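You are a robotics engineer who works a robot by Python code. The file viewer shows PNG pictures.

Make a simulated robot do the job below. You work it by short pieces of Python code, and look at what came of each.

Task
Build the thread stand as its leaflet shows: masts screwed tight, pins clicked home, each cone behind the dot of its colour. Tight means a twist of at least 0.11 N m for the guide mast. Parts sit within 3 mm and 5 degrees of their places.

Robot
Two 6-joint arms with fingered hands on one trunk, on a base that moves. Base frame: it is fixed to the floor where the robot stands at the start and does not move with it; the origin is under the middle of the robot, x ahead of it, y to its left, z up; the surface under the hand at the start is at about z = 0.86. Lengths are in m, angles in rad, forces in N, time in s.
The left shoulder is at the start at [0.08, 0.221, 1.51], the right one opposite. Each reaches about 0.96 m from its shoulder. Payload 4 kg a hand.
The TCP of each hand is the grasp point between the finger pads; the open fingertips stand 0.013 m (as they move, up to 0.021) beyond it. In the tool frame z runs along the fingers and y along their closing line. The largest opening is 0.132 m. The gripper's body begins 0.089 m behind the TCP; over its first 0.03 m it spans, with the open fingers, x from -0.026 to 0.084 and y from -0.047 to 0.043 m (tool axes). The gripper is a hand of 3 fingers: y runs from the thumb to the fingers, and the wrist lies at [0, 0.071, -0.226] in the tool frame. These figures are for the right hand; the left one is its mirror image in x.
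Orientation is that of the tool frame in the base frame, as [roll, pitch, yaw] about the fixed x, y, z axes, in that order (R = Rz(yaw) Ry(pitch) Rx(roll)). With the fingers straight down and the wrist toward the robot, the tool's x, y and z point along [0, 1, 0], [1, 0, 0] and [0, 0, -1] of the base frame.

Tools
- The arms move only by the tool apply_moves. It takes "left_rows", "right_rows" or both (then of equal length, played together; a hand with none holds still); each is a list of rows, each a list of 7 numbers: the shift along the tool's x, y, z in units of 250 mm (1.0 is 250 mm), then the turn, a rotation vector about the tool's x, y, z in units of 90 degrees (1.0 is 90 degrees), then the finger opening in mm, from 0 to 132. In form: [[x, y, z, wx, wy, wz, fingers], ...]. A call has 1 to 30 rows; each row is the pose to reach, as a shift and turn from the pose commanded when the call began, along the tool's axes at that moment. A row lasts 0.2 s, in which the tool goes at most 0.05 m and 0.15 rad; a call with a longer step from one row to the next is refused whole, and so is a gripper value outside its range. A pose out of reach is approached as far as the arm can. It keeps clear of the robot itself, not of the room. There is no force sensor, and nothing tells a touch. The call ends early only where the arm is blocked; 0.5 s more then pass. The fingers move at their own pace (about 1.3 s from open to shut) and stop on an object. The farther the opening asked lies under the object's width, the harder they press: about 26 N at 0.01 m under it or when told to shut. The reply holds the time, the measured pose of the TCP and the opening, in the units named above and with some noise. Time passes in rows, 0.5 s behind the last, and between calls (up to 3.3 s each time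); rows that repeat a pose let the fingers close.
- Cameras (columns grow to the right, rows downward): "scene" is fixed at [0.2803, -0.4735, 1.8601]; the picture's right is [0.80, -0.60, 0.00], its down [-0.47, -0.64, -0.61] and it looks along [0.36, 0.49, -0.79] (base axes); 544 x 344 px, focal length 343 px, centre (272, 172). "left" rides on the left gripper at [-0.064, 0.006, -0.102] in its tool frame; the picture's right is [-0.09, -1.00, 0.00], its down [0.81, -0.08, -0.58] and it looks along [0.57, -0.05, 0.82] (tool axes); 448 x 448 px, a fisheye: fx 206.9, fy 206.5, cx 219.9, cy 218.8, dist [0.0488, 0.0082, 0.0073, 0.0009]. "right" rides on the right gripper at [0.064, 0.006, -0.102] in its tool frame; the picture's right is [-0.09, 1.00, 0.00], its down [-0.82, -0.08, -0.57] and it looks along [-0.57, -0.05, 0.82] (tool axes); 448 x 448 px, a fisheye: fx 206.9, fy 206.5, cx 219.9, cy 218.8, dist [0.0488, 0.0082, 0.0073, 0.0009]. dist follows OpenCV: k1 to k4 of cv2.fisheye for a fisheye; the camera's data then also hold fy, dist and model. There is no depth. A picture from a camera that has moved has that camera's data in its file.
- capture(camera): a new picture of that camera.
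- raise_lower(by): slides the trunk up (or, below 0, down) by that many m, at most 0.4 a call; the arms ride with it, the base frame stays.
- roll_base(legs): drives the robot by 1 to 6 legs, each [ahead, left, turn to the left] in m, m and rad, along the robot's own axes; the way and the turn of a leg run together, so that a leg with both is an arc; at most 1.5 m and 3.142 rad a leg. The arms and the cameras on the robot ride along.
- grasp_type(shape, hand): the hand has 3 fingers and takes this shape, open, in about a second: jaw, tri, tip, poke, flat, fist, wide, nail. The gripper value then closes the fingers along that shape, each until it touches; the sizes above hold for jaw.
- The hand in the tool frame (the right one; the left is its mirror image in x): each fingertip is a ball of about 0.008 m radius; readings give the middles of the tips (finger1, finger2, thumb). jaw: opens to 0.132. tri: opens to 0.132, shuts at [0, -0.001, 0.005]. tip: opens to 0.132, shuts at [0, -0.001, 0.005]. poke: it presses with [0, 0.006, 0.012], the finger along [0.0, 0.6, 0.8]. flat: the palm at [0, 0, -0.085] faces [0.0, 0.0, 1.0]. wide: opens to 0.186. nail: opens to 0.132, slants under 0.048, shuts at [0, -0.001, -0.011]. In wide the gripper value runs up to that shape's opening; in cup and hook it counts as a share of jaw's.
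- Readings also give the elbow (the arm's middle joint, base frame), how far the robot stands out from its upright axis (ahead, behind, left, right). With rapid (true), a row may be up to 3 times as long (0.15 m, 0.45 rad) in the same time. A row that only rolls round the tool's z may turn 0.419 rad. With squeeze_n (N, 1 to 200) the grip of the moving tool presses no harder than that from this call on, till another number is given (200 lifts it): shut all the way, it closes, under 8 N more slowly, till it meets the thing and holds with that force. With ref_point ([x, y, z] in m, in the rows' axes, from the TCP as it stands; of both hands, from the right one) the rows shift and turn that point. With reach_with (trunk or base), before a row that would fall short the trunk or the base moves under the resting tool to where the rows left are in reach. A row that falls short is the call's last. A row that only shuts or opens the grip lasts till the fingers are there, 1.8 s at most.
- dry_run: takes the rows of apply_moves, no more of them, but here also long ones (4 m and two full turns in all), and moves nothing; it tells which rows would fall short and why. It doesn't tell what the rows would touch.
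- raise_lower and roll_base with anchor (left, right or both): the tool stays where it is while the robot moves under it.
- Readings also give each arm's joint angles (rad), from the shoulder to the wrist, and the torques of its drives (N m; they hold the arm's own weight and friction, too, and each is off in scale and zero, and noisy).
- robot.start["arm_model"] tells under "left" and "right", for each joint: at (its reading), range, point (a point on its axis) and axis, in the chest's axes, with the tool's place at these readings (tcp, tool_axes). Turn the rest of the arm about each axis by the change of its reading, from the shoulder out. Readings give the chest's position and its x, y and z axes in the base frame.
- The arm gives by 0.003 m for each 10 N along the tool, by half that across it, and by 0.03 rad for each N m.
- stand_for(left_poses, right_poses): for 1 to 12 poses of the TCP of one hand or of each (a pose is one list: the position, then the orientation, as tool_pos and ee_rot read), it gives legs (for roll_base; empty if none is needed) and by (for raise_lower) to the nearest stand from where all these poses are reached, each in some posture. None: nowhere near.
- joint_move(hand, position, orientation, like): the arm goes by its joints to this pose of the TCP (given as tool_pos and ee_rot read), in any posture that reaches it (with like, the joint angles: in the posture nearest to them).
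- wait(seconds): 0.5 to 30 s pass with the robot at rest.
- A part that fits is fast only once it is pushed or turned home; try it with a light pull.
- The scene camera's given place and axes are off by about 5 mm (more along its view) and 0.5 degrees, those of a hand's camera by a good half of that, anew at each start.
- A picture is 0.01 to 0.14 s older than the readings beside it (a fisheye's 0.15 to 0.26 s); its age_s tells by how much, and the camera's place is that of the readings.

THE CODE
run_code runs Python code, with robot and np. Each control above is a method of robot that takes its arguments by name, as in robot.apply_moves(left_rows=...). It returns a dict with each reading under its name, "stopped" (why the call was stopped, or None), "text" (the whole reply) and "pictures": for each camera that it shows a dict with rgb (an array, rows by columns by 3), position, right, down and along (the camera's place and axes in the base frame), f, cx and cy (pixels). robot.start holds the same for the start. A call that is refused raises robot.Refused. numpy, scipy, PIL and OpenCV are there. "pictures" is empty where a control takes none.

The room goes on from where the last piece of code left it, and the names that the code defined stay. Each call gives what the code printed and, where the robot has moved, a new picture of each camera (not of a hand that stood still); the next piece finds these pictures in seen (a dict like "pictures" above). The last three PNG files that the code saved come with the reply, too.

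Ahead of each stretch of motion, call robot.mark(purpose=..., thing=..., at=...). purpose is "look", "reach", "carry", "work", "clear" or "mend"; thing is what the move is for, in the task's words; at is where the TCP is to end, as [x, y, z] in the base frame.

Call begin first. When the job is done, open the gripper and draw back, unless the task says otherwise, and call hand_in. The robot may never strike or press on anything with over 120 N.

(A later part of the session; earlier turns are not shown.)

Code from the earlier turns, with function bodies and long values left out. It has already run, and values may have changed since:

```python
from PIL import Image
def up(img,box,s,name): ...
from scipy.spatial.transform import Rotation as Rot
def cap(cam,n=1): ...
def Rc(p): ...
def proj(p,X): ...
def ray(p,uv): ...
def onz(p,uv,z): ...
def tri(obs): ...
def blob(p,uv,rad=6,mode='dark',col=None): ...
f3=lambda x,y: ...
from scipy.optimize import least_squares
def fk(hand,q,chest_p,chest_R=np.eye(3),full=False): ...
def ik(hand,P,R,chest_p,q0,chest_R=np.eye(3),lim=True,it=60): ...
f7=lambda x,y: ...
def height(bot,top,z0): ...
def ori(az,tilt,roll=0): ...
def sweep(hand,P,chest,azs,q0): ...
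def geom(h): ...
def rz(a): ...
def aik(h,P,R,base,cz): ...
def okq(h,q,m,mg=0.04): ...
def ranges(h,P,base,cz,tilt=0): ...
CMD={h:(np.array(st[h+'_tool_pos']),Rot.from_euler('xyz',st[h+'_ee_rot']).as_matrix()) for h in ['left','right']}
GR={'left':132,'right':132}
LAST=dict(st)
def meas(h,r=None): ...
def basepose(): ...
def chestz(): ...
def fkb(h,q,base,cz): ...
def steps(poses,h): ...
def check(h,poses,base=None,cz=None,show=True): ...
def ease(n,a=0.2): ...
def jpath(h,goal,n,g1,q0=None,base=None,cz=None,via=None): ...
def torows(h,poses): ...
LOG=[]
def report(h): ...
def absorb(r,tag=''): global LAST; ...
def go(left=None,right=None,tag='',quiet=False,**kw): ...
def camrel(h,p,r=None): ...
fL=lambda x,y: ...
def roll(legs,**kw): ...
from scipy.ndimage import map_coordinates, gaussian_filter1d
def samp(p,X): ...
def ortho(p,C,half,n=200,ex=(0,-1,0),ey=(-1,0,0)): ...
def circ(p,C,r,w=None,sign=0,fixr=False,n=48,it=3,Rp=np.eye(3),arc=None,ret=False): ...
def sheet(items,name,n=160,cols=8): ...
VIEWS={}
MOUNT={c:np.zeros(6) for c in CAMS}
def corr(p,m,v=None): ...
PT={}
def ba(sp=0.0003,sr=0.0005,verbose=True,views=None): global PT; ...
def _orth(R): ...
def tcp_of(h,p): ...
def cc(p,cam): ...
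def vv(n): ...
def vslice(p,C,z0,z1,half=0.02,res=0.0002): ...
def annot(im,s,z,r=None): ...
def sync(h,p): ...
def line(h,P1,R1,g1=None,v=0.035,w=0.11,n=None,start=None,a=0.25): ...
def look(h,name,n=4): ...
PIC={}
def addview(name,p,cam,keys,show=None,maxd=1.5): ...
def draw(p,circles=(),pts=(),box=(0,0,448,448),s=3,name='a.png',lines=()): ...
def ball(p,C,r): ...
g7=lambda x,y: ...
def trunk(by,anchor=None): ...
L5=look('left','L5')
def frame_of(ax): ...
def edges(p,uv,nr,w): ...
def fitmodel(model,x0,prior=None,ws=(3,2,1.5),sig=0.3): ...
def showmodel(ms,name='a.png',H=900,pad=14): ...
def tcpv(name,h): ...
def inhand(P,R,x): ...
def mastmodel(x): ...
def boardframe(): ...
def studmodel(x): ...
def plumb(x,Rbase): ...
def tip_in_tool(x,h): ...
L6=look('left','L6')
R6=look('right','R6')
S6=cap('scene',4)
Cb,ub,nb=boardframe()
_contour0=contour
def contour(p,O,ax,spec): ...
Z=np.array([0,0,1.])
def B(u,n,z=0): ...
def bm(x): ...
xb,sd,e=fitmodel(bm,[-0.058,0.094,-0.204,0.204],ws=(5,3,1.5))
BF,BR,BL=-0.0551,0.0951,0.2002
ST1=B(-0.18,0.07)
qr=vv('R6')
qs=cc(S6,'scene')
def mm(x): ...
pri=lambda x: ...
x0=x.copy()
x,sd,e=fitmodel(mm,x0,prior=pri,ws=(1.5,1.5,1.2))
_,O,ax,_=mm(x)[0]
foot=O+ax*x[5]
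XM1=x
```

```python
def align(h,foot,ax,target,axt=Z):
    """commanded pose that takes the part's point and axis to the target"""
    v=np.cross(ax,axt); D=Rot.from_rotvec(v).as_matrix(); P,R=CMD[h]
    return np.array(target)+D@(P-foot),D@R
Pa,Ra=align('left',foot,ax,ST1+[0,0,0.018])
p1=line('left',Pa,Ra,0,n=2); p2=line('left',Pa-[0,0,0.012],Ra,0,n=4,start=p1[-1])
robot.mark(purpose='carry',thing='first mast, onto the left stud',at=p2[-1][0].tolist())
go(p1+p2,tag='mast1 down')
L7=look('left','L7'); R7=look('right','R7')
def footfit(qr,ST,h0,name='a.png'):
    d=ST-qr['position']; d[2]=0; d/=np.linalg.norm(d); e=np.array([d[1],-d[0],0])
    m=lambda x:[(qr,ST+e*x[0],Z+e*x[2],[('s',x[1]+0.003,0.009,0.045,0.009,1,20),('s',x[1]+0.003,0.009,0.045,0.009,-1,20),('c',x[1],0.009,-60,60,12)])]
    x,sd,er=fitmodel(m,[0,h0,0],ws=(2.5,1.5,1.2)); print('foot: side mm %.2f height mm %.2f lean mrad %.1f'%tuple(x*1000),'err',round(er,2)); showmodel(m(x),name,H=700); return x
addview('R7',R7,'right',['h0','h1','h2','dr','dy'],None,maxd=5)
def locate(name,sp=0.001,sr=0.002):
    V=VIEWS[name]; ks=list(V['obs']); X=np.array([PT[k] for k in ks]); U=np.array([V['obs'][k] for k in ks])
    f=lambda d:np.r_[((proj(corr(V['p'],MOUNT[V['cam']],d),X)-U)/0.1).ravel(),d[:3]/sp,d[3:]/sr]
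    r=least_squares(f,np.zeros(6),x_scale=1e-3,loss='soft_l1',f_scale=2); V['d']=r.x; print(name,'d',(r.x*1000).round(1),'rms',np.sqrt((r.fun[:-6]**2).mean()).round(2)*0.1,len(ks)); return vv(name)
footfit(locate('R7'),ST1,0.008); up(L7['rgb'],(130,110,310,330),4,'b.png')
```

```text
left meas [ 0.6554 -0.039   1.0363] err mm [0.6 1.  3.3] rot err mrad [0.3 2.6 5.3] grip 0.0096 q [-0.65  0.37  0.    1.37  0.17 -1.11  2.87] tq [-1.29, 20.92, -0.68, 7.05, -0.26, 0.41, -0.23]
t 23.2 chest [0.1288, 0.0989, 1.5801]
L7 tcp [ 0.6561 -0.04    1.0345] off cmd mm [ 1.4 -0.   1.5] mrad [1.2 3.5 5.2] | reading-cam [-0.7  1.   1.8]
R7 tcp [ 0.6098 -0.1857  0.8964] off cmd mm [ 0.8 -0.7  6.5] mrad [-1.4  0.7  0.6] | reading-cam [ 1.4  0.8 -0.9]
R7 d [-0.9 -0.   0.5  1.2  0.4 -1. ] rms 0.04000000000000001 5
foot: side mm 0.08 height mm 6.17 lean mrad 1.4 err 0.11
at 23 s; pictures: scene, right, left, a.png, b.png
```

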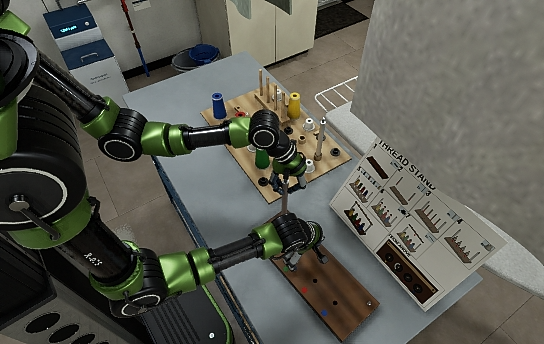

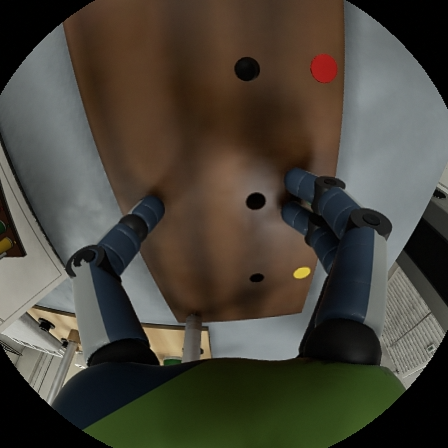

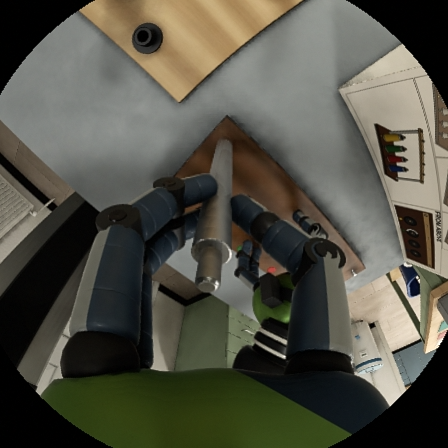

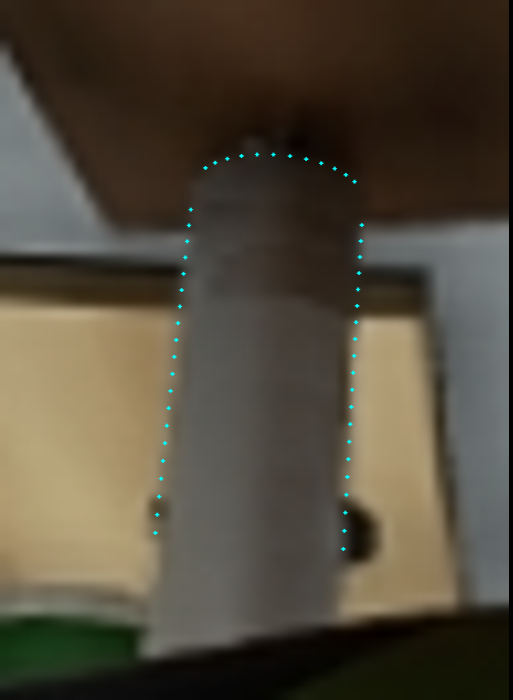

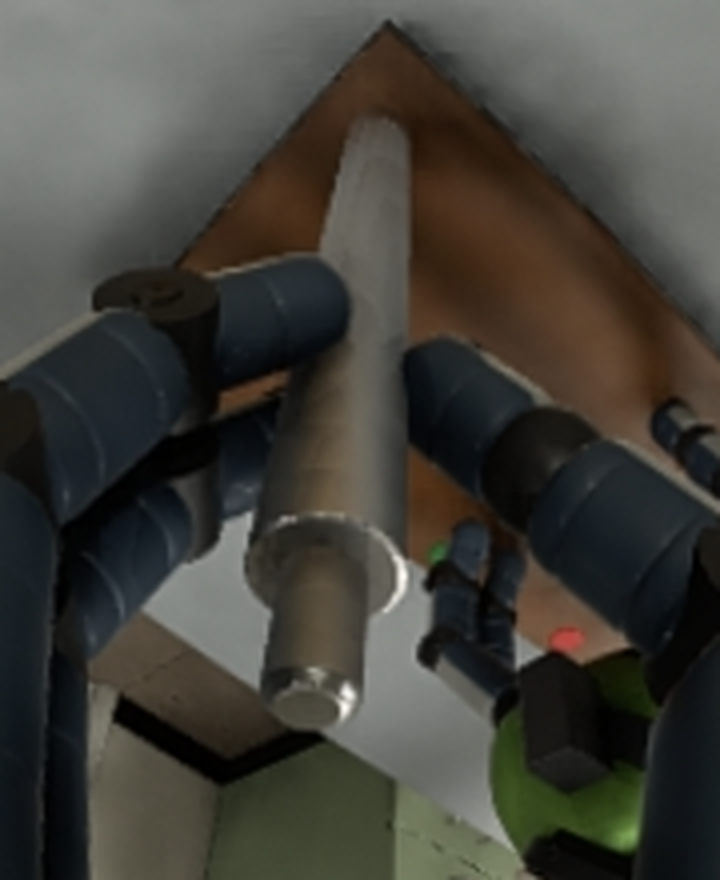

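```python
def spin(h,C,deg,dz=0,g=None,w=0.2,start=None,n=None):
    P0,R0_,g0=start or (*CMD[h],GR[h]); g=g0 if g is None else g
    n=n or int(np.ceil(1.2*abs(np.radians(deg))/w)); C=np.array([C[0],C[1],0]); o=[]
    for s in ease(n):
        D=rz(np.radians(deg)*s); o.append((C+D@(P0-C)+Z*dz*s,D@R0_,g))
    return o
p=spin('left',ST1,-112,-0.002,w=0.135); check('left',p,show=False); print(aik('left',p[-1][0],p[-1][1],basepose(),chestz()))
t=robot.dry_run(left_rows=torows('left',p))['text']; print(t)
if 'would fall short' not in t:
    robot.mark(purpose='work',thing='screw the first mast onto its stud',at=p[-1][0].tolist())
    r=go(p,tag='m1 stroke1'); print([l for l in r['text'].split('\n') if 'allow' in l])
    L8=look('left','L8'); R8=look('right','R8')
    addview('R8',R8,'right',['h0','h1','h2','dr','dy'],None,maxd=5); footfit(locate('R8'),ST1,0.005); up(L8['rgb'],(130,110,310,330),4,'b.png')
```

```text
left rows 18 bad 0 max step [0.0005 0.1275]
(array([-0.6023,  0.6802,  0.    ,  0.8484,  0.525 , -1.9278,  0.9689]), np.float64(0.036168586000730696), array([0.4278, 0.1728, 1.3124]))
every row is in reach
left fingertips at the last pose, as now bent (base frame): [[0.663, -0.045, 1.028], [0.656, -0.022, 1.028], [0.638, -0.04, 1.029]]
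left meas [ 0.6521 -0.0381  1.0339] err mm [ 2.3 -0.7  2.9] rot err mrad [-4.3  7.3 -2.2] grip 0.0097 q [-0.59  0.67  0.    0.87  0.53 -1.95  0.97] tq [-1.65, 21.84, -0.94, 3.87, -0.24, -0.74, -0.14]
t 27.3 chest [0.1291, 0.0986, 1.5801]
["left joints allow a turn about the tool's z of: [0.175, -1.92]"]
L8 tcp [ 0.6515 -0.0381  1.035 ] off cmd mm [ 1.7 -0.6  4. ] mrad [-3.9  7.4 -1.4] | reading-cam [ 0.6 -0.  -1.1]
R8 tcp [ 0.6099 -0.1857  0.8963] off cmd mm [ 0.9 -0.7  6.4] mrad [-0.7  1.7  1. ] | reading-cam [ 1.4  0.9 -0.8]
R8 d [-0.8 -0.1  0.3  0.5 -0.4  0. ] rms 0.034 5
foot: side mm 0.30 height mm 5.35 lean mrad 0.1 err 0.12
at 27 s; pictures: scene, left, a.png, b.png
```

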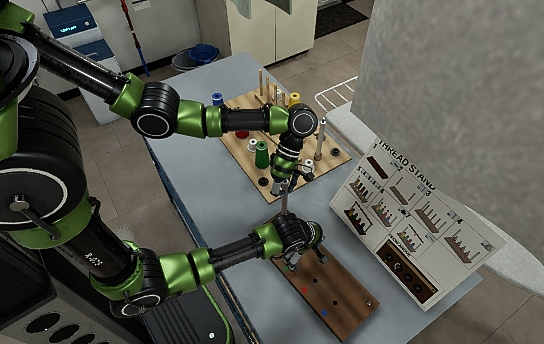

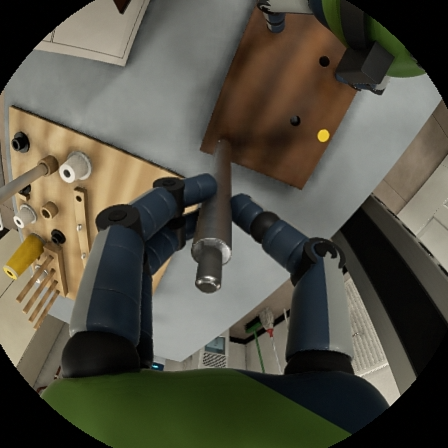

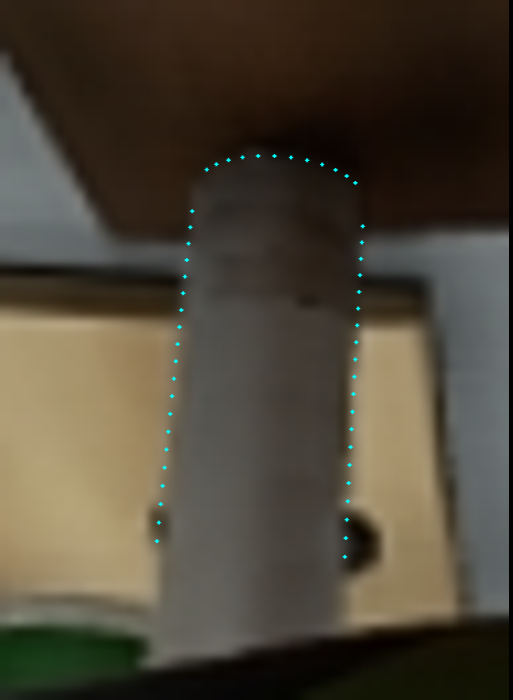

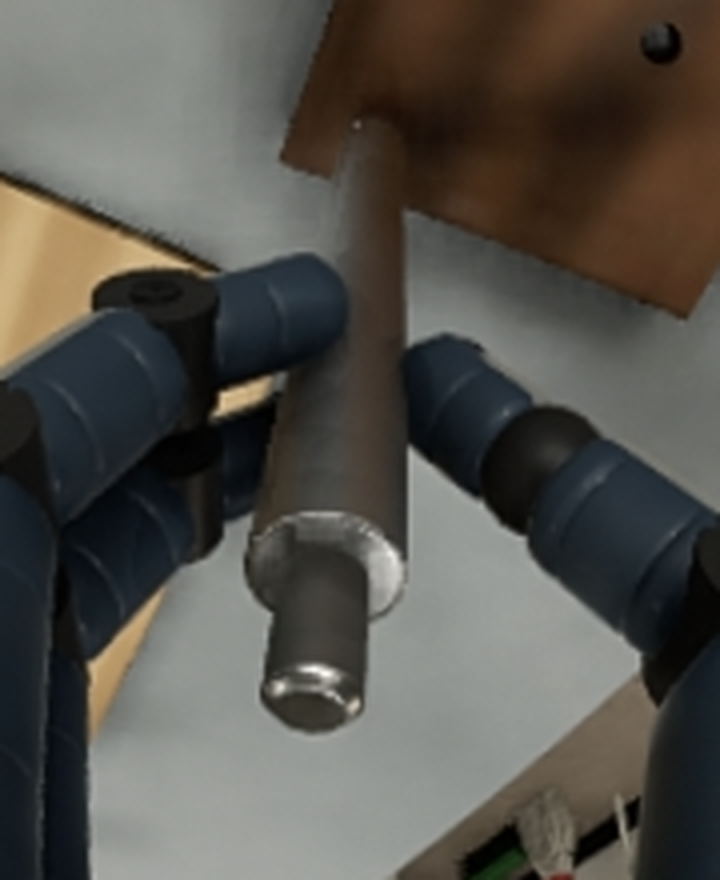

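```python
def cycle(h,C,deg=110,dz=-0.001,gopen=34,n=13):
    P,R=CMD[h]; C=np.array([C[0],C[1],0]); o=[(P,R,gopen)]
    for s in np.arange(1,n+1)/n:
        D=rz(np.radians(deg)*s); o.append((C+D@(P-C),D@R,gopen))
    P1,R1_,_=o[-1]; o+=[(P1,R1_,gopen),(P1,R1_,0)]
    for s in np.arange(1,n+1)/n:
        D=rz(-np.radians(deg)*s); o.append((C+D@(P1-C)+Z*dz*s,D@R1_,0))
    return o
def watch(name,h,ST,h0,keys=('h0','h1','h2','dr','dy'),png='a.png'):
    p=cap(h,4); PIC[name]=p; addview(name,p,h,list(keys),None,maxd=6); return footfit(locate(name),ST,h0,png)
hh=0.005
for i in range(2):
    go(cycle('left',ST1),tag='m1 stroke')
    hh=watch('R9_%d'%i,'right',ST1,hh-0.0008,png='ab'[i]+'.png')[1]
```

```text
left meas [ 0.6501 -0.0378  1.0313] err mm [ 0.3 -0.4  1.3] rot err mrad [-2.2  3.7 -2.2] grip 0.008 q [-0.6   0.67  0.    0.87  0.53 -1.94  0.97] tq [-0.56, 25.64, -0.8, 5.87, -0.21, -1.56, 0.14]
t 35.9 chest [0.1304, 0.099, 1.5798]
R9_0 d [-0.7 -0.1  0.3  1.  -1.   0. ] rms 0.021 5
foot: side mm 0.44 height mm 5.01 lean mrad -4.0 err 0.12
left meas [ 0.6509 -0.038   1.0302] err mm [ 1.1 -0.6  1.2] rot err mrad [-2.4  0.5  2.8] grip 0.0069 q [-0.59  0.67  0.    0.87  0.53 -1.94  0.97] tq [-0.67, 25.58, -0.9, 5.13, -0.45, -0.6, -0.05]
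t 44.4 chest [0.1303, 0.099, 1.5805]
R9_1 d [-0.7 -0.1  0.2  0.8 -0.8 -0.3] rms 0.022000000000000002 5
foot: side mm 0.34 height mm 4.79 lean mrad -2.4 err 0.1
at 44 s; pictures: scene, left, a.png, b.png
```

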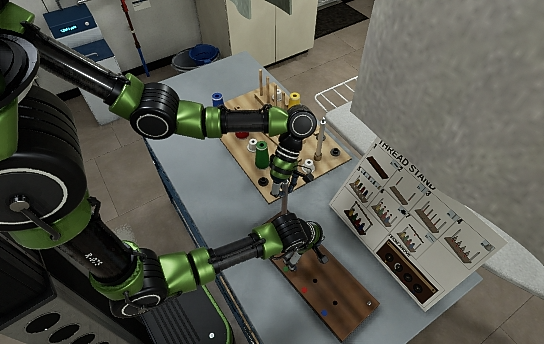

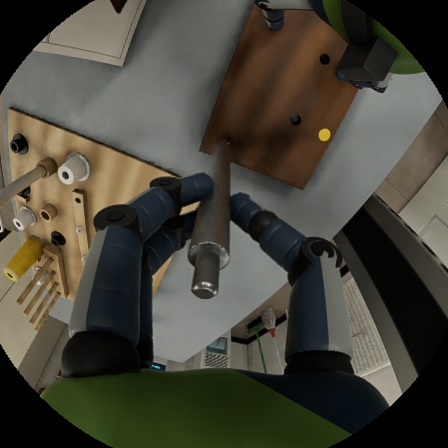

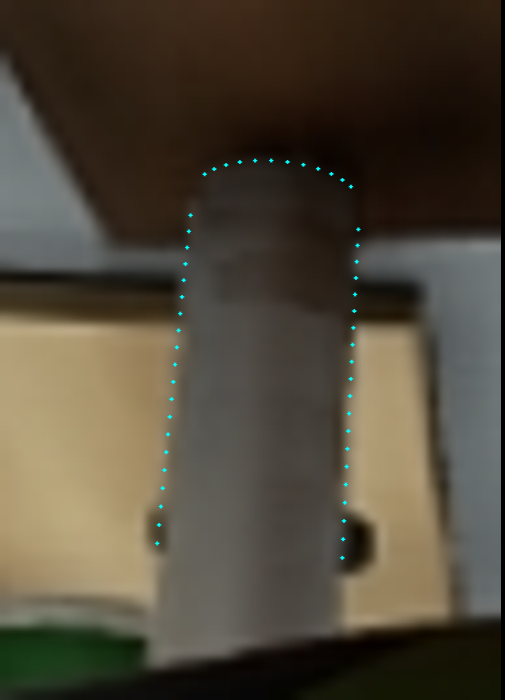

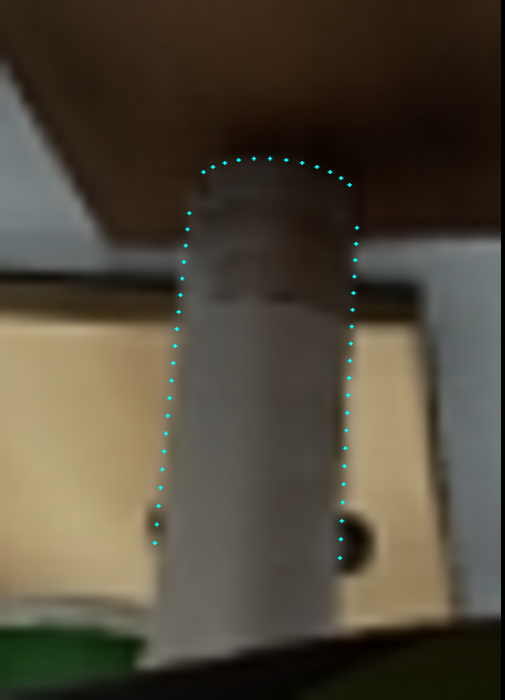

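```python
L9=look('left','L9'); print(LAST['left_fingertips'])
for l in LOG[-4:]: print(l['tag'],l['r']['left_fingertips'],l['r']['left_grip_width'])
def topfit(p,h,ST,ht0,spec_board,pri_scale=1):
    """camera pose from the board, mast upright near ST, shoulder height ht"""
    def m(x):
        q=corr(p,MOUNT[h],x[3:9]); O=ST; ax=np.array([x[0],x[1],1.]); ht=x[2]
        return [(q,O,ax,[('c',ht,0.009,-110,110,22),('s',ht-0.003,0.009,ht-0.024,0.009,1,10),('s',ht-0.003,0.009,ht-0.024,0.009,-1,10),('s',ht+0.006,0.005,ht+0.014,0.005,1,8),('s',ht+0.006,0.005,ht+0.014,0.005,-1,8),('c',ht+0.0185,0.005,130,230,8),('s',0.03,0.009,0.08,0.009,1,10),('s',0.03,0.009,0.08,0.009,-1,10)]),
                (q,O,Z,spec_board),(q,PT['h0'],Z,[('c',0,0.0066,0,330,12)]),(q,PT['h1'],Z,[('c',0,0.0066,0,330,12)]),(q,PT['dy'],Z,[('c',0,0.0081,0,330,12)])]
    x,sd,e=fitmodel(m,np.r_[0,0,ht0,np.zeros(6)],prior=lambda x:np.r_[x[:2]/0.005,x[3:6]/0.001,x[6:9]/0.002],ws=(5,3,2,1.5)); print((x*1000).round(1),(sd*1000).round(1)[:3],round(e,2)); return x,m
sb=[('l',B(-0.195,BR),B(-0.06,BR),16),('l',B(-BL,0.045),B(-BL,BF+0.004),16),('l',B(-0.195,BF),B(-0.1,BF),12)]
x8,m8=topfit(L8,'left',ST1,0.190,sb); x9,m9=topfit(L9,'left',ST1,0.188,sb)
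showmodel([m8(x8)[0],m9(x9)[0]],'a.png',H=900,pad=35)
Image.fromarray(np.hstack([np.clip(np.array(Image.fromarray(PIC[n]['rgb']).crop((175,298,215,345)).resize((400,470),Image.BICUBIC)).astype(float)*2.5,0,255).astype(np.uint8) for n in ['R7','R8','R9_0','R9_1']])).save('b.png')
```

```text
L9 tcp [ 0.6507 -0.0391  1.0307] off cmd mm [ 0.9 -1.7  1.7] mrad [-3.5  2.2  3.3] | reading-cam [ 0.2  1.1 -0.5]
[[-0.0123, 0.0129, 0.0045], [0.0127, 0.01, 0.0048], [-0.0001, -0.0122, 0.0037]]
mast1 down [[-0.0122, 0.0102, 0.0049], [0.0115, 0.0093, 0.0051], [-0.0004, -0.0118, 0.0028]] 0.0096
m1 stroke1 [[-0.0122, 0.0102, 0.0049], [0.0127, 0.0099, 0.0041], [-0.0004, -0.0118, 0.0028]] 0.0097
m1 stroke [[-0.0122, 0.0109, 0.005], [0.0121, 0.0106, 0.0047], [-0.0004, -0.0118, 0.0028]] 0.008
m1 stroke [[-0.0123, 0.0129, 0.0045], [0.0127, 0.01, 0.0048], [-0.0001, -0.0122, 0.0037]] 0.0069
[  0.2   4.8 188.1   0.5  -0.6   1.8  -3.2   5.6  -9.7] [1.7 2.  0.3] 0.25
[ -2.9   8.9 187.4   0.9   1.2   2.5  -4.2   2.4  -2.3] [1.7 1.9 0.3] 0.14
at 44 s; pictures: a.png, b.png
```

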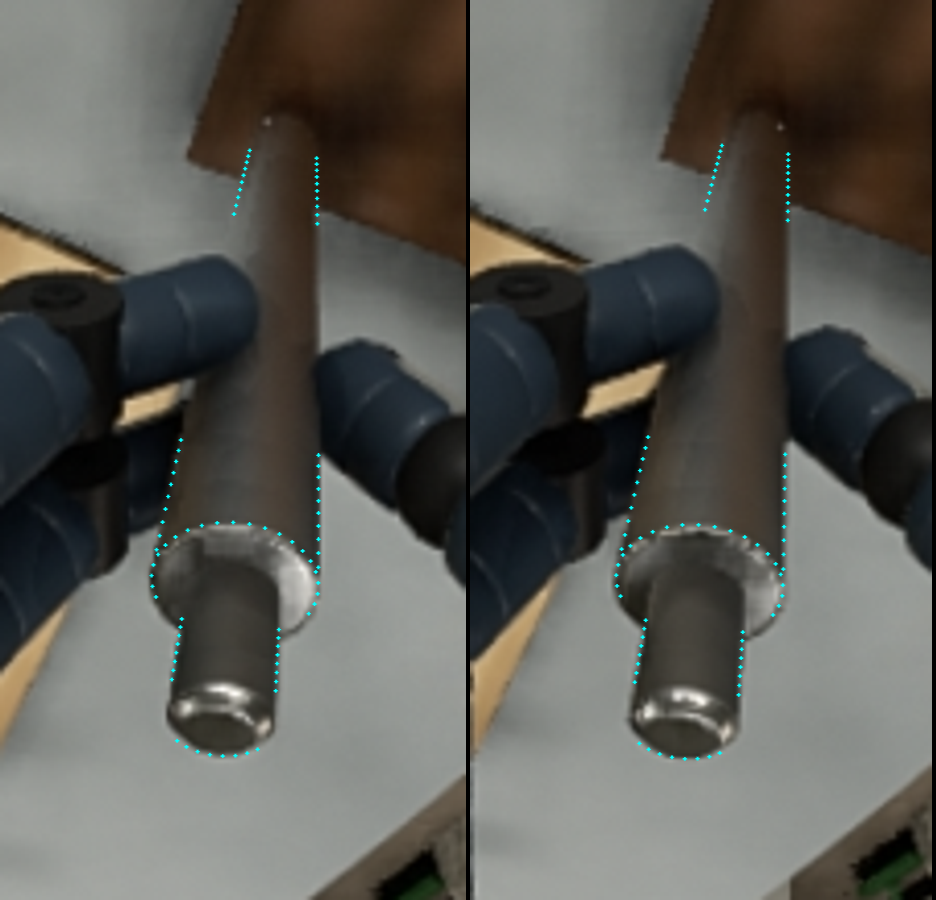

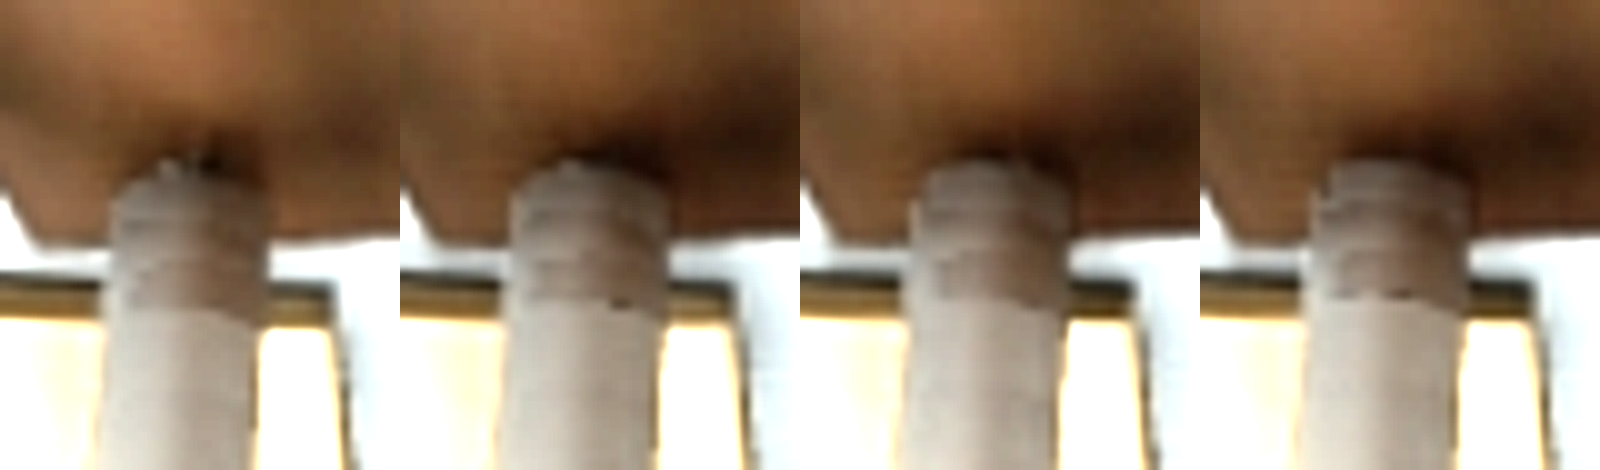

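```python
P,R=CMD['left']; C=np.r_[ST1[:2],0]
for dz in [0,-0.008,-0.014]:
    o=[]
    for a in range(0,-250,-12):
        D=rz(np.radians(a)); q,m,e=aik('left',C+D@(P-C)+Z*dz,D@R,basepose(),chestz()); o.append(f"{a}:{q[3]:.2f},{q[5]:.2f},{q[6]:.1f}")
    print(dz,P[2]+dz,' '.join(o))
    path=[(P+Z*dz,R,30)]+spin('left',ST1,-215,0,start=(P+Z*dz,R,30),n=29)
    print(robot.dry_run(left_rows=torows('left',path))['text'].split('\n')[0])
```

```text
0 1.0289992277856406 0:0.84,-1.92,1.0 -12:0.77,-1.98,0.8 -24:0.70,-2.03,0.6 -36:0.65,-2.05,0.3 -48:0.62,-2.07,0.1 -60:0.61,-2.07,-0.1 -72:0.64,-2.06,-0.3 -84:0.68,-2.03,-0.5 -96:0.74,-1.99,-0.7 -108:0.81,-1.93,-0.9 -120:0.89,-1.86,-1.1 -132:0.96,-1.77,-1.3 -144:1.04,-1.67,-1.5 -156:1.11,-1.57,-1.7 -168:1.17,-1.46,-1.9 -180:1.22,-1.35,-2.1 -192:1.27,-1.26,-2.3 -204:1.31,-1.17,-2.5 -216:1.33,-1.11,-2.7 -228:1.35,-1.08,-3.0 -240:1.35,-1.07,3.0
left hand would fall short: row 6, 7, 8, 9, 10, 11, 12, 13, 14 (row 6: joint 5 at its end (1 is at the shoulder); short by 0.003 m and 0.14 rad; another posture of the arm reaches the last pose; with reach_with the robot looks for a place from which the rows are in reach)
-0.008 1.0209992277856406 0:0.80,-1.90,0.9 -12:0.73,-1.95,0.7 -24:0.66,-2.00,0.5 -36:0.60,-2.02,0.3 -48:0.56,-2.03,0.1 -60:0.56,-2.03,-0.1 -72:0.58,-2.02,-0.3 -84:0.63,-2.00,-0.5 -96:0.70,-1.96,-0.7 -108:0.78,-1.90,-0.9 -120:0.85,-1.83,-1.1 -132:0.93,-1.75,-1.3 -144:1.01,-1.65,-1.5 -156:1.08,-1.55,-1.7 -168:1.14,-1.44,-1.9 -180:1.20,-1.33,-2.0 -192:1.25,-1.24,-2.3 -204:1.29,-1.15,-2.5 -216:1.31,-1.09,-2.7 -228:1.33,-1.05,-3.0 -240:1.33,-1.05,3.0
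left hand would fall short: row 7, 8, 9, 10, 11, 12 (row 7: joint 5 at its end (1 is at the shoulder); short by 0.002 m and 0.14 rad; another posture of the arm reaches the last pose; with reach_with the robot looks for a place from which the rows are in reach)
-0.014 1.0149992277856406 0:0.77,-1.88,0.9 -12:0.69,-1.93,0.7 -24:0.62,-1.97,0.5 -36:0.56,-1.99,0.3 -48:0.52,-2.00,0.1 -60:0.51,-2.00,-0.1 -72:0.54,-1.99,-0.3 -84:0.60,-1.97,-0.5 -96:0.67,-1.94,-0.7 -108:0.75,-1.88,-0.9 -120:0.83,-1.81,-1.1 -132:0.91,-1.73,-1.3 -144:0.99,-1.63,-1.5 -156:1.06,-1.53,-1.7 -168:1.12,-1.42,-1.8 -180:1.18,-1.32,-2.0 -192:1.23,-1.22,-2.2 -204:1.27,-1.14,-2.5 -216:1.29,-1.07,-2.7 -228:1.31,-1.04,-3.0 -240:1.31,-1.03,3.0
every row is in reach
at 44 s; pictures: scene
```

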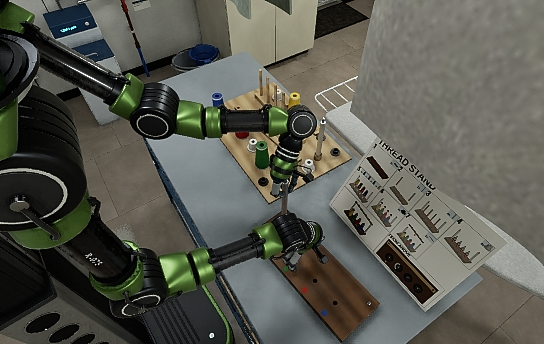

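```python
def mastpose(ST,az,z,lean,h='left',yoff=0.003):
    R=ori(az,0)@Rot.from_euler('x',lean,degrees=True).as_matrix()
    return np.r_[ST[:2],z]-R@np.array([0,yoff,0]),R
print(Rot.from_matrix(ori(-74,0).T@CMD['left'][1]).as_rotvec(degrees=True),CMD['left'][0],mastpose(ST1,-74,1.029,-3)[0])
for lean in [-3,-5,-7]:
  for z in [1.016,1.02]:
    qs_=np.array([aik('left',*mastpose(ST1,a,z,lean),basepose(),chestz())[0] for a in range(40,-292,-6)])
    print(lean,z,'j6 min',qs_[:,5].min().round(3),'j4 min',qs_[:,3].min().round(2),'j7',qs_[0,6].round(2),qs_[-1,6].round(2))
```

```text
[-2.6797 -0.1071 -0.009 ] [ 0.6498 -0.0374  1.029 ] [ 0.6502 -0.0378  1.0288]
-3 1.016 j6 min -2.005 j4 min 0.53 j7 2.9 -2.72
-3 1.02 j6 min -2.026 j4 min 0.56 j7 2.9 -2.73
-5 1.016 j6 min -2.028 j4 min 0.65 j7 2.91 -2.73
-5 1.02 j6 min -2.045 j4 min 0.67 j7 2.91 -2.74
-7 1.016 j6 min -2.037 j4 min 0.74 j7 2.91 -2.74
-7 1.02 j6 min -2.053 j4 min 0.76 j7 2.91 -2.75
at 44 s; pictures: none, as the robot has not moved
```

```python
def enh(p,box,s,gain=2.0):
    im=np.array(Image.fromarray(p['rgb']).crop(box).resize(((box[2]-box[0])*s,(box[3]-box[1])*s),Image.BICUBIC)).astype(float)
    return np.clip((im-20)*gain,0,255).astype(np.uint8)
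L9b=cap('left',16)
Image.fromarray(np.hstack([enh(p,(185,130,240,302),6,g) for p,g in [(L5,1.6),(L6,1.6),(L7,1.6),(L8,2.6),(L9b,2.6)]])).save('a.png')
```

```text
at 44 s; pictures: a.png
```

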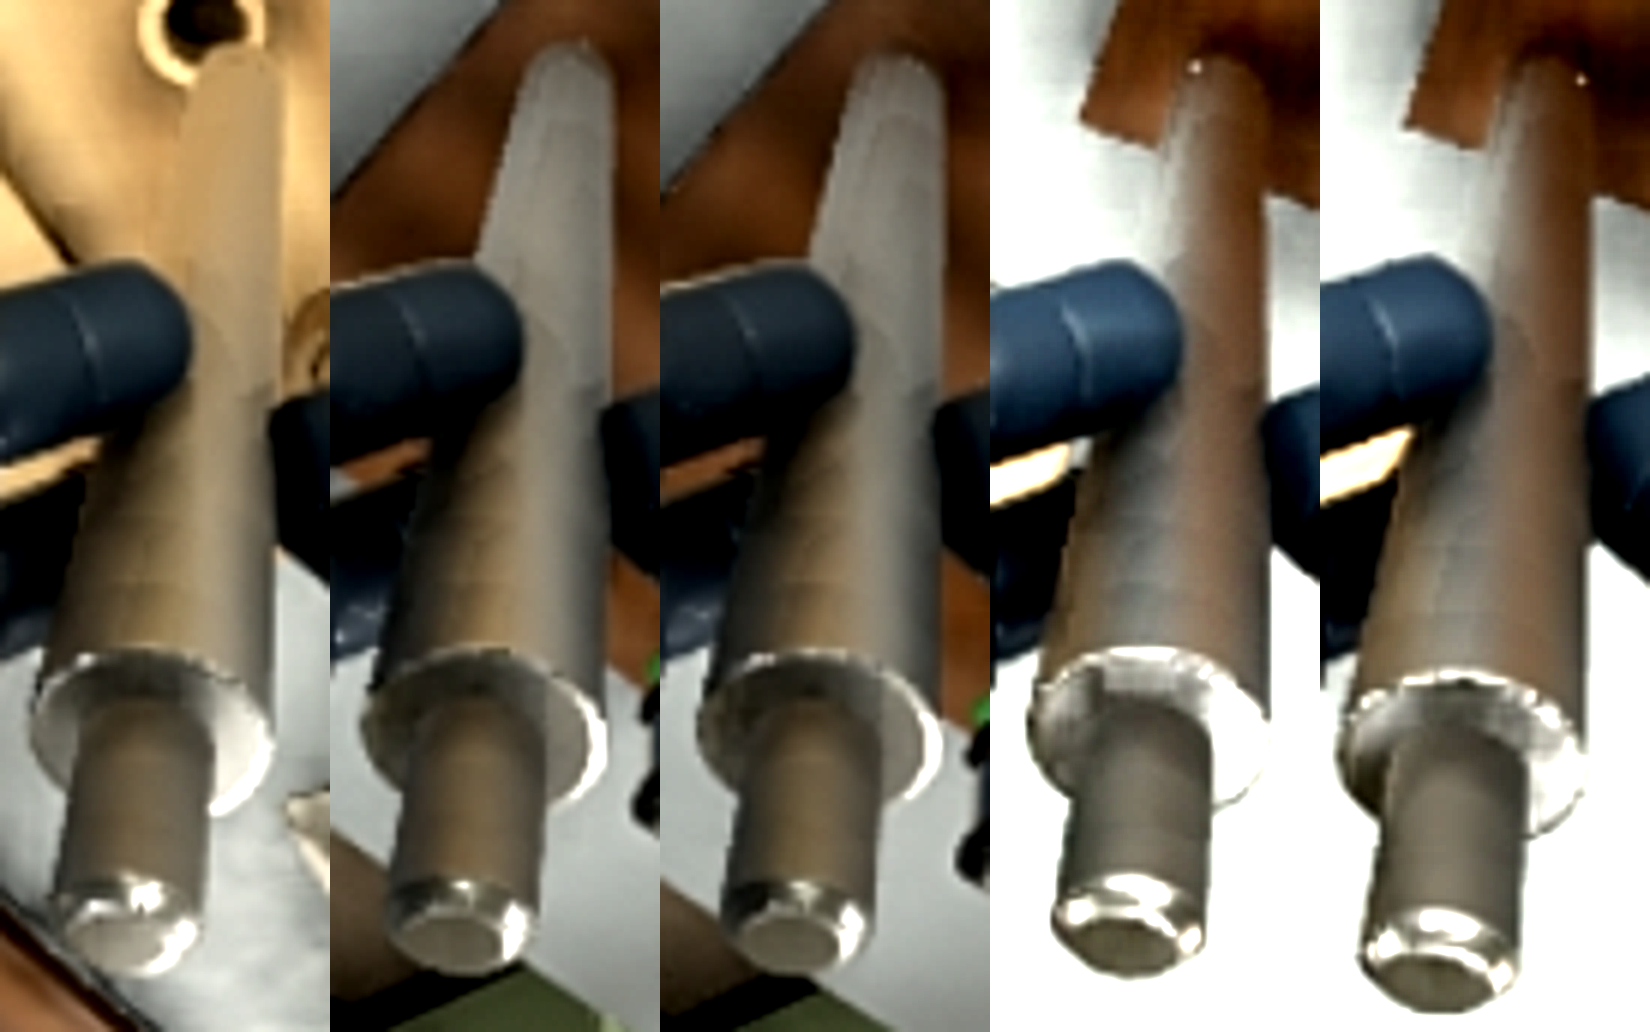

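```python
def gor(h,poses,ref,tag='',**kw):
    ref=np.array(ref,float); keep=CMD[h]; CMD[h]=(keep[0]+keep[1]@ref,keep[1])
    rows=torows(h,[(p+r@ref,r,g) for p,r,g in poses]); CMD[h]=keep
    rows=[[0.0 if abs(v)<1e-7 else v for v in row] for row in rows]
    r=robot.apply_moves(**{h+'_rows':rows},ref_point=ref.tolist(),**kw)
    CMD[h]=(poses[-1][0],poses[-1][1]); GR[h]=poses[-1][2]; absorb(r,tag)
    if r['stopped']: print('STOPPED',r['stopped'],r['text'])
    report(h); print('t',r['clock']); return r
def rollrows(ST,z,a0,a1,n,g): return [(*mastpose(ST,a0+(a1-a0)*s,z,0),g) for s in np.arange(1,n+1)/n]
def cyc(ST,z,a0,a1,gopen=36):
    return [(*mastpose(ST,a1,z,0),gopen)]+rollrows(ST,z,a1,a0,6,gopen)+[(*mastpose(ST,a0,z,0),0)]+rollrows(ST,z,a0,a1,7,0)
zt=1.024; A0,A1=39,-83
P,R=CMD['left']; p=[(P,R,36)]
Pq,Rq=mastpose(ST1,-70,zt,0); p+=[(Pq,Rq,36)]+rollrows(ST1,zt,-70,A0,6,36)+[(*mastpose(ST1,A0,zt,0),0)]+rollrows(ST1,zt,A0,A1,7,0)
check('left',p,show=False); t=robot.dry_run(left_rows=torows('left',p))['text']; print(t.split('\n')[0])
if 'would fall short' not in t:
    gor('left',p,[0,0.003,0],'m1 stroke'); hh=watch('R10','right',ST1,0.0045)[1]
    L10=look('left','L10',12)
```

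```text
left rows 16 bad 0 max step [0.0051 0.3171]
every row is in reach
left meas [ 0.6507 -0.0381  1.0249] err mm [ 0.6 -0.7  0.9] rot err mrad [-1.8  6.4  2. ] grip 0.0088 q [-0.59  0.75  0.    0.69  0.48 -1.96  0.78] tq [-0.89, 26.34, -0.76, 4.93, -0.25, -1.9, 0.11]
t 50.2
R10 d [-0.4 -0.7  0.1 -0.3 -1.3  0.5] rms 0.025 5
foot: side mm 0.37 height mm 4.35 lean mrad -6.0 err 0.13
L10 tcp [ 0.6508 -0.0395  1.0235] off cmd mm [ 0.6 -2.1 -0.5] mrad [-3.2  8.4  2.1] | reading-cam [-0.1  1.4  1.4]
at 50 s; pictures: scene, left, a.png
```

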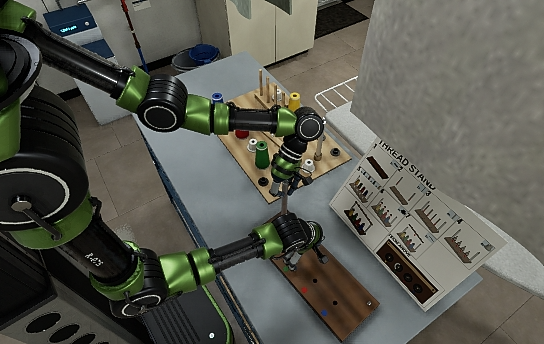

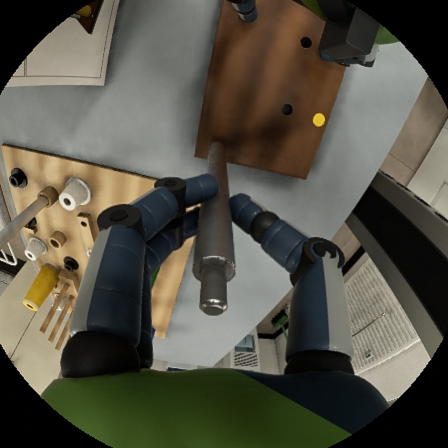

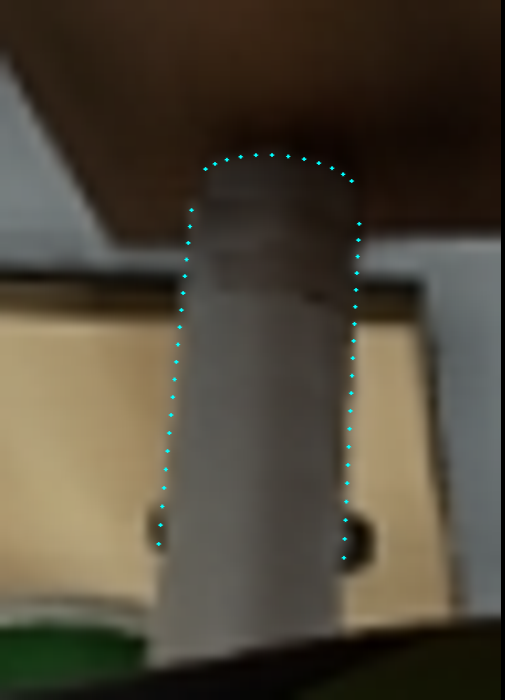

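```python
def tiprow(p):
    im=p['rgb'].astype(float).mean(2); col=im[285:335,209:218].mean(1); g=np.gradient(gaussian_filter1d(col,0.7)); j=np.argmax(g[15:])+15
    w=np.clip(g[j-2:j+3]-0.4*g[j],0,None); return 285+(w*np.arange(j-2,j+3)).sum()/w.sum()
print('tip row',tiprow(L10)); LS=[L10]
for i in range(2):
    gor('left',cyc(ST1,zt,A0,A1)*2,[0,0.003,0],'m1 stroke'); hh=watch('R11_%d'%i,'right',ST1,hh-0.0008)[1]
    LS.append(cap('left',12)); print('tip row',tiprow(LS[-1]))
Image.fromarray(np.hstack([enh(p,(185,135,245,325),5,2.4) for p in LS])).save('b.png')
```

```text
tip row 315.11577512305496
left meas [ 0.651  -0.0382  1.0246] err mm [ 0.9 -0.8  0.6] rot err mrad [-3.4  3.2 -1. ] grip 0.0095 q [-0.59  0.75  0.    0.7   0.48 -1.96  0.78] tq [-1.53, 27.48, -1.0, 5.13, 0.12, -2.09, 0.11]
t 61.4
R11_0 d [-0.4 -0.6  0.1  0.4 -1.2  0.7] rms 0.020000000000000004 5
foot: side mm 0.37 height mm 3.45 lean mrad -6.6 err 0.12
tip row 314.0405500791005
left meas [ 0.6524 -0.0381  1.0257] err mm [ 2.3 -0.7  1.7] rot err mrad [-5.2  1.   0. ] grip 0.0084 q [-0.59  0.75  0.    0.7   0.48 -1.96  0.78] tq [-1.28, 26.88, -0.81, 5.05, -0.03, -2.18, 0.11]
t 72.4
R11_1 d [-0.4 -0.7  0.  -0.1 -1.4  0.8] rms 0.019000000000000003 5
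foot: side mm 0.33 height mm 2.80 lean mrad -6.2 err 0.12
tip row 311.1974202649059
at 72 s; pictures: scene, a.png, b.png
```

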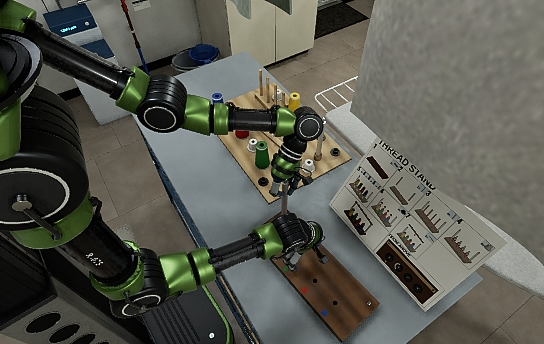

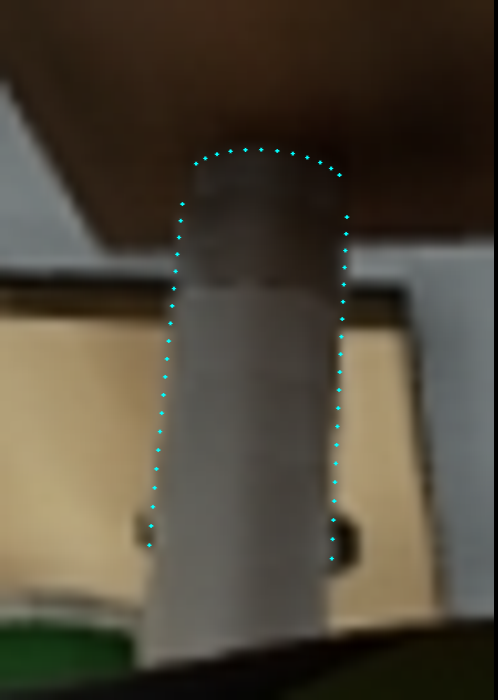

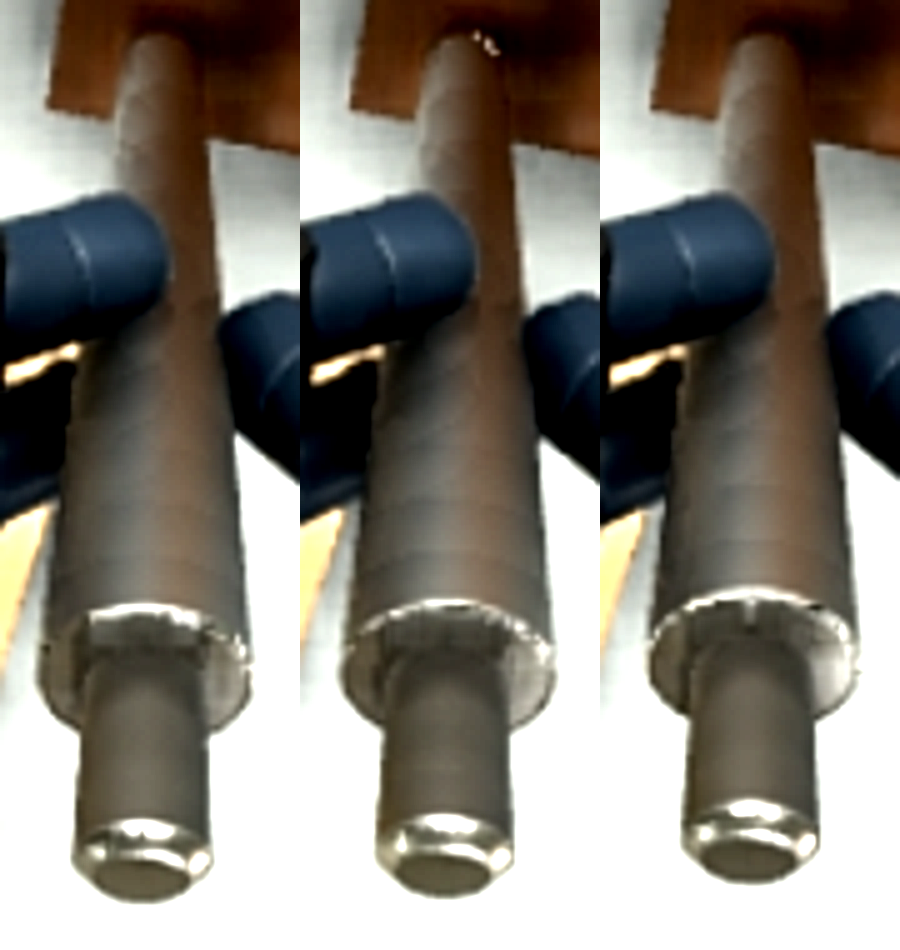

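```python
for i in range(2):
    gor('left',cyc(ST1,zt,A0,A1)*2,[0,0.003,0],'m1 stroke'); h_=watch('R12_%d'%i,'right',ST1,hh-0.0008)[1]
    LS.append(cap('left',12)); print('tip row',tiprow(LS[-1]))
    d=hh-h_; hh=h_
    if d<0.0003: break
Image.fromarray(np.hstack([enh(p,(185,135,245,325),5,2.4) for p in LS])).save('b.png')
```

```text
left meas [ 0.6513 -0.0382  1.0247] err mm [ 1.2 -0.8  0.7] rot err mrad [-2.9 -0.9 -4. ] grip 0.0093 q [-0.6   0.75  0.    0.7   0.48 -1.97  0.79] tq [-0.88, 25.48, -0.74, 5.24, -0.14, -2.28, 0.14]
t 84.0
R12_0 d [-0.3 -0.7  0.1  0.3 -1.4  0.5] rms 0.021 5
foot: side mm 0.16 height mm 2.69 lean mrad 1.8 err 0.1
tip row 309.0931104485055
at 84 s; pictures: scene, a.png, b.png
```

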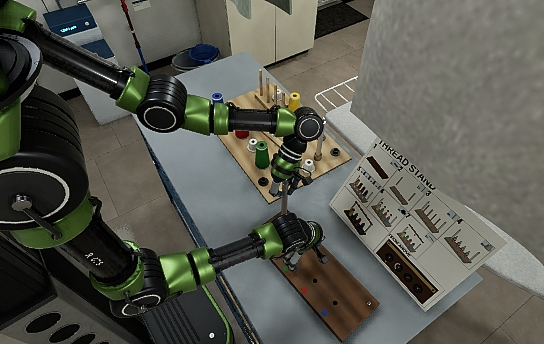

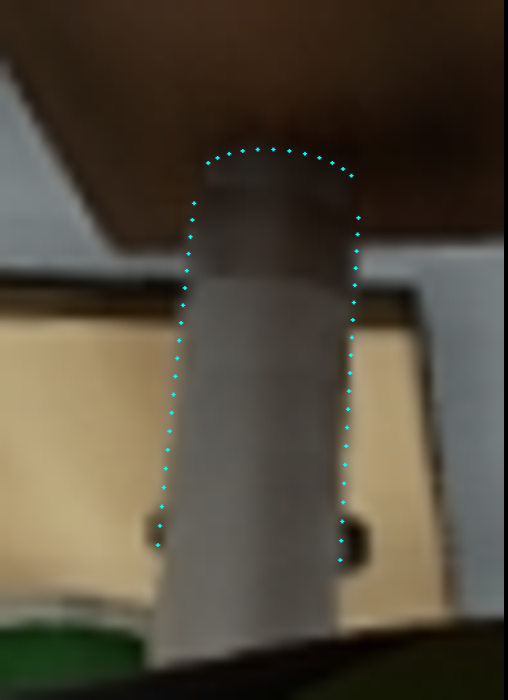

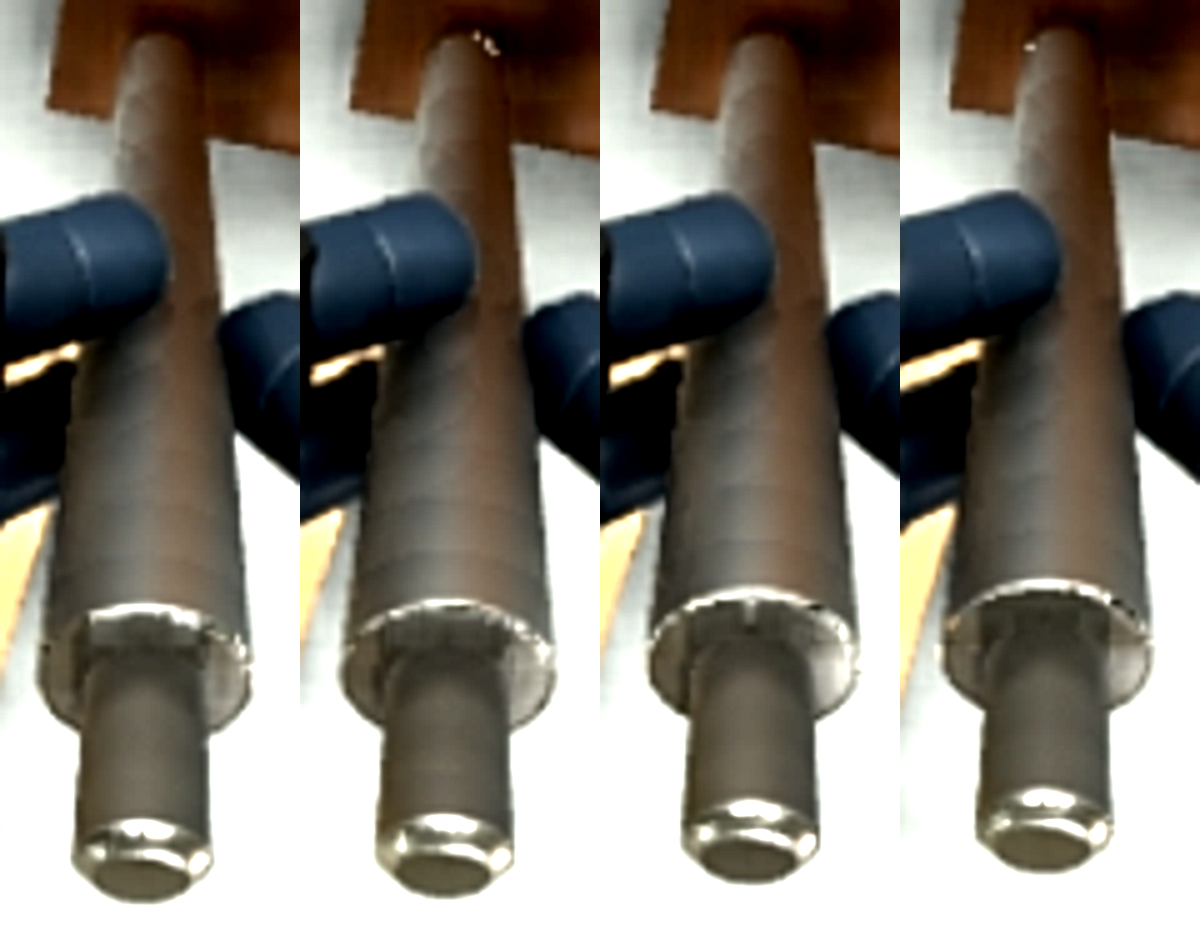

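```python
def seam(name):
    p=PIC[name]; im=p['rgb'].astype(float).mean(2); col=im[320:336,189:196].mean(1); g=np.gradient(gaussian_filter1d(col,0.6)); j=np.argmax(g[2:-2])+2
    w=np.clip(g[j-2:j+3]-0.3*g[j],0,None); return 320+(w*np.arange(j-2,j+3)).sum()/w.sum()
print([round(seam(n),2) for n in ['R7','R8','R9_0','R9_1','R10','R11_0','R11_1','R12_0']])
gor('left',cyc(ST1,zt,A0,A1)*2,[0,0.003,0],'m1 stroke'); hh=watch('R13','right',ST1,hh-0.0006)[1]
LS.append(cap('left',12)); print('tip row',tiprow(LS[-1]),'seam',seam('R13'))
Image.fromarray(np.hstack([enh(p,(185,135,245,325),5,2.4) for p in LS])).save('b.png')
```

```text
[np.float64(328.45), np.float64(327.77), np.float64(327.32), np.float64(327.5), np.float64(326.46), np.float64(325.96), np.float64(325.42), np.float64(324.47)]
left meas [ 0.6513 -0.0377  1.0243] err mm [ 1.2 -0.3  0.3] rot err mrad [ 3.5  4.  -3. ] grip 0.0102 q [-0.6   0.75  0.    0.69  0.48 -1.96  0.78] tq [-1.49, 28.34, -0.91, 6.35, 0.13, -1.43, -0.05]
t 95.0
R13 d [-0.4 -0.8 -0.1 -0.4 -1.5  0.7] rms 0.024 5
foot: side mm 0.13 height mm 3.20 lean mrad 0.2 err 0.11
tip row 307.6683619071401 seam 323.9267509601639
at 95 s; pictures: scene, a.png, b.png
```

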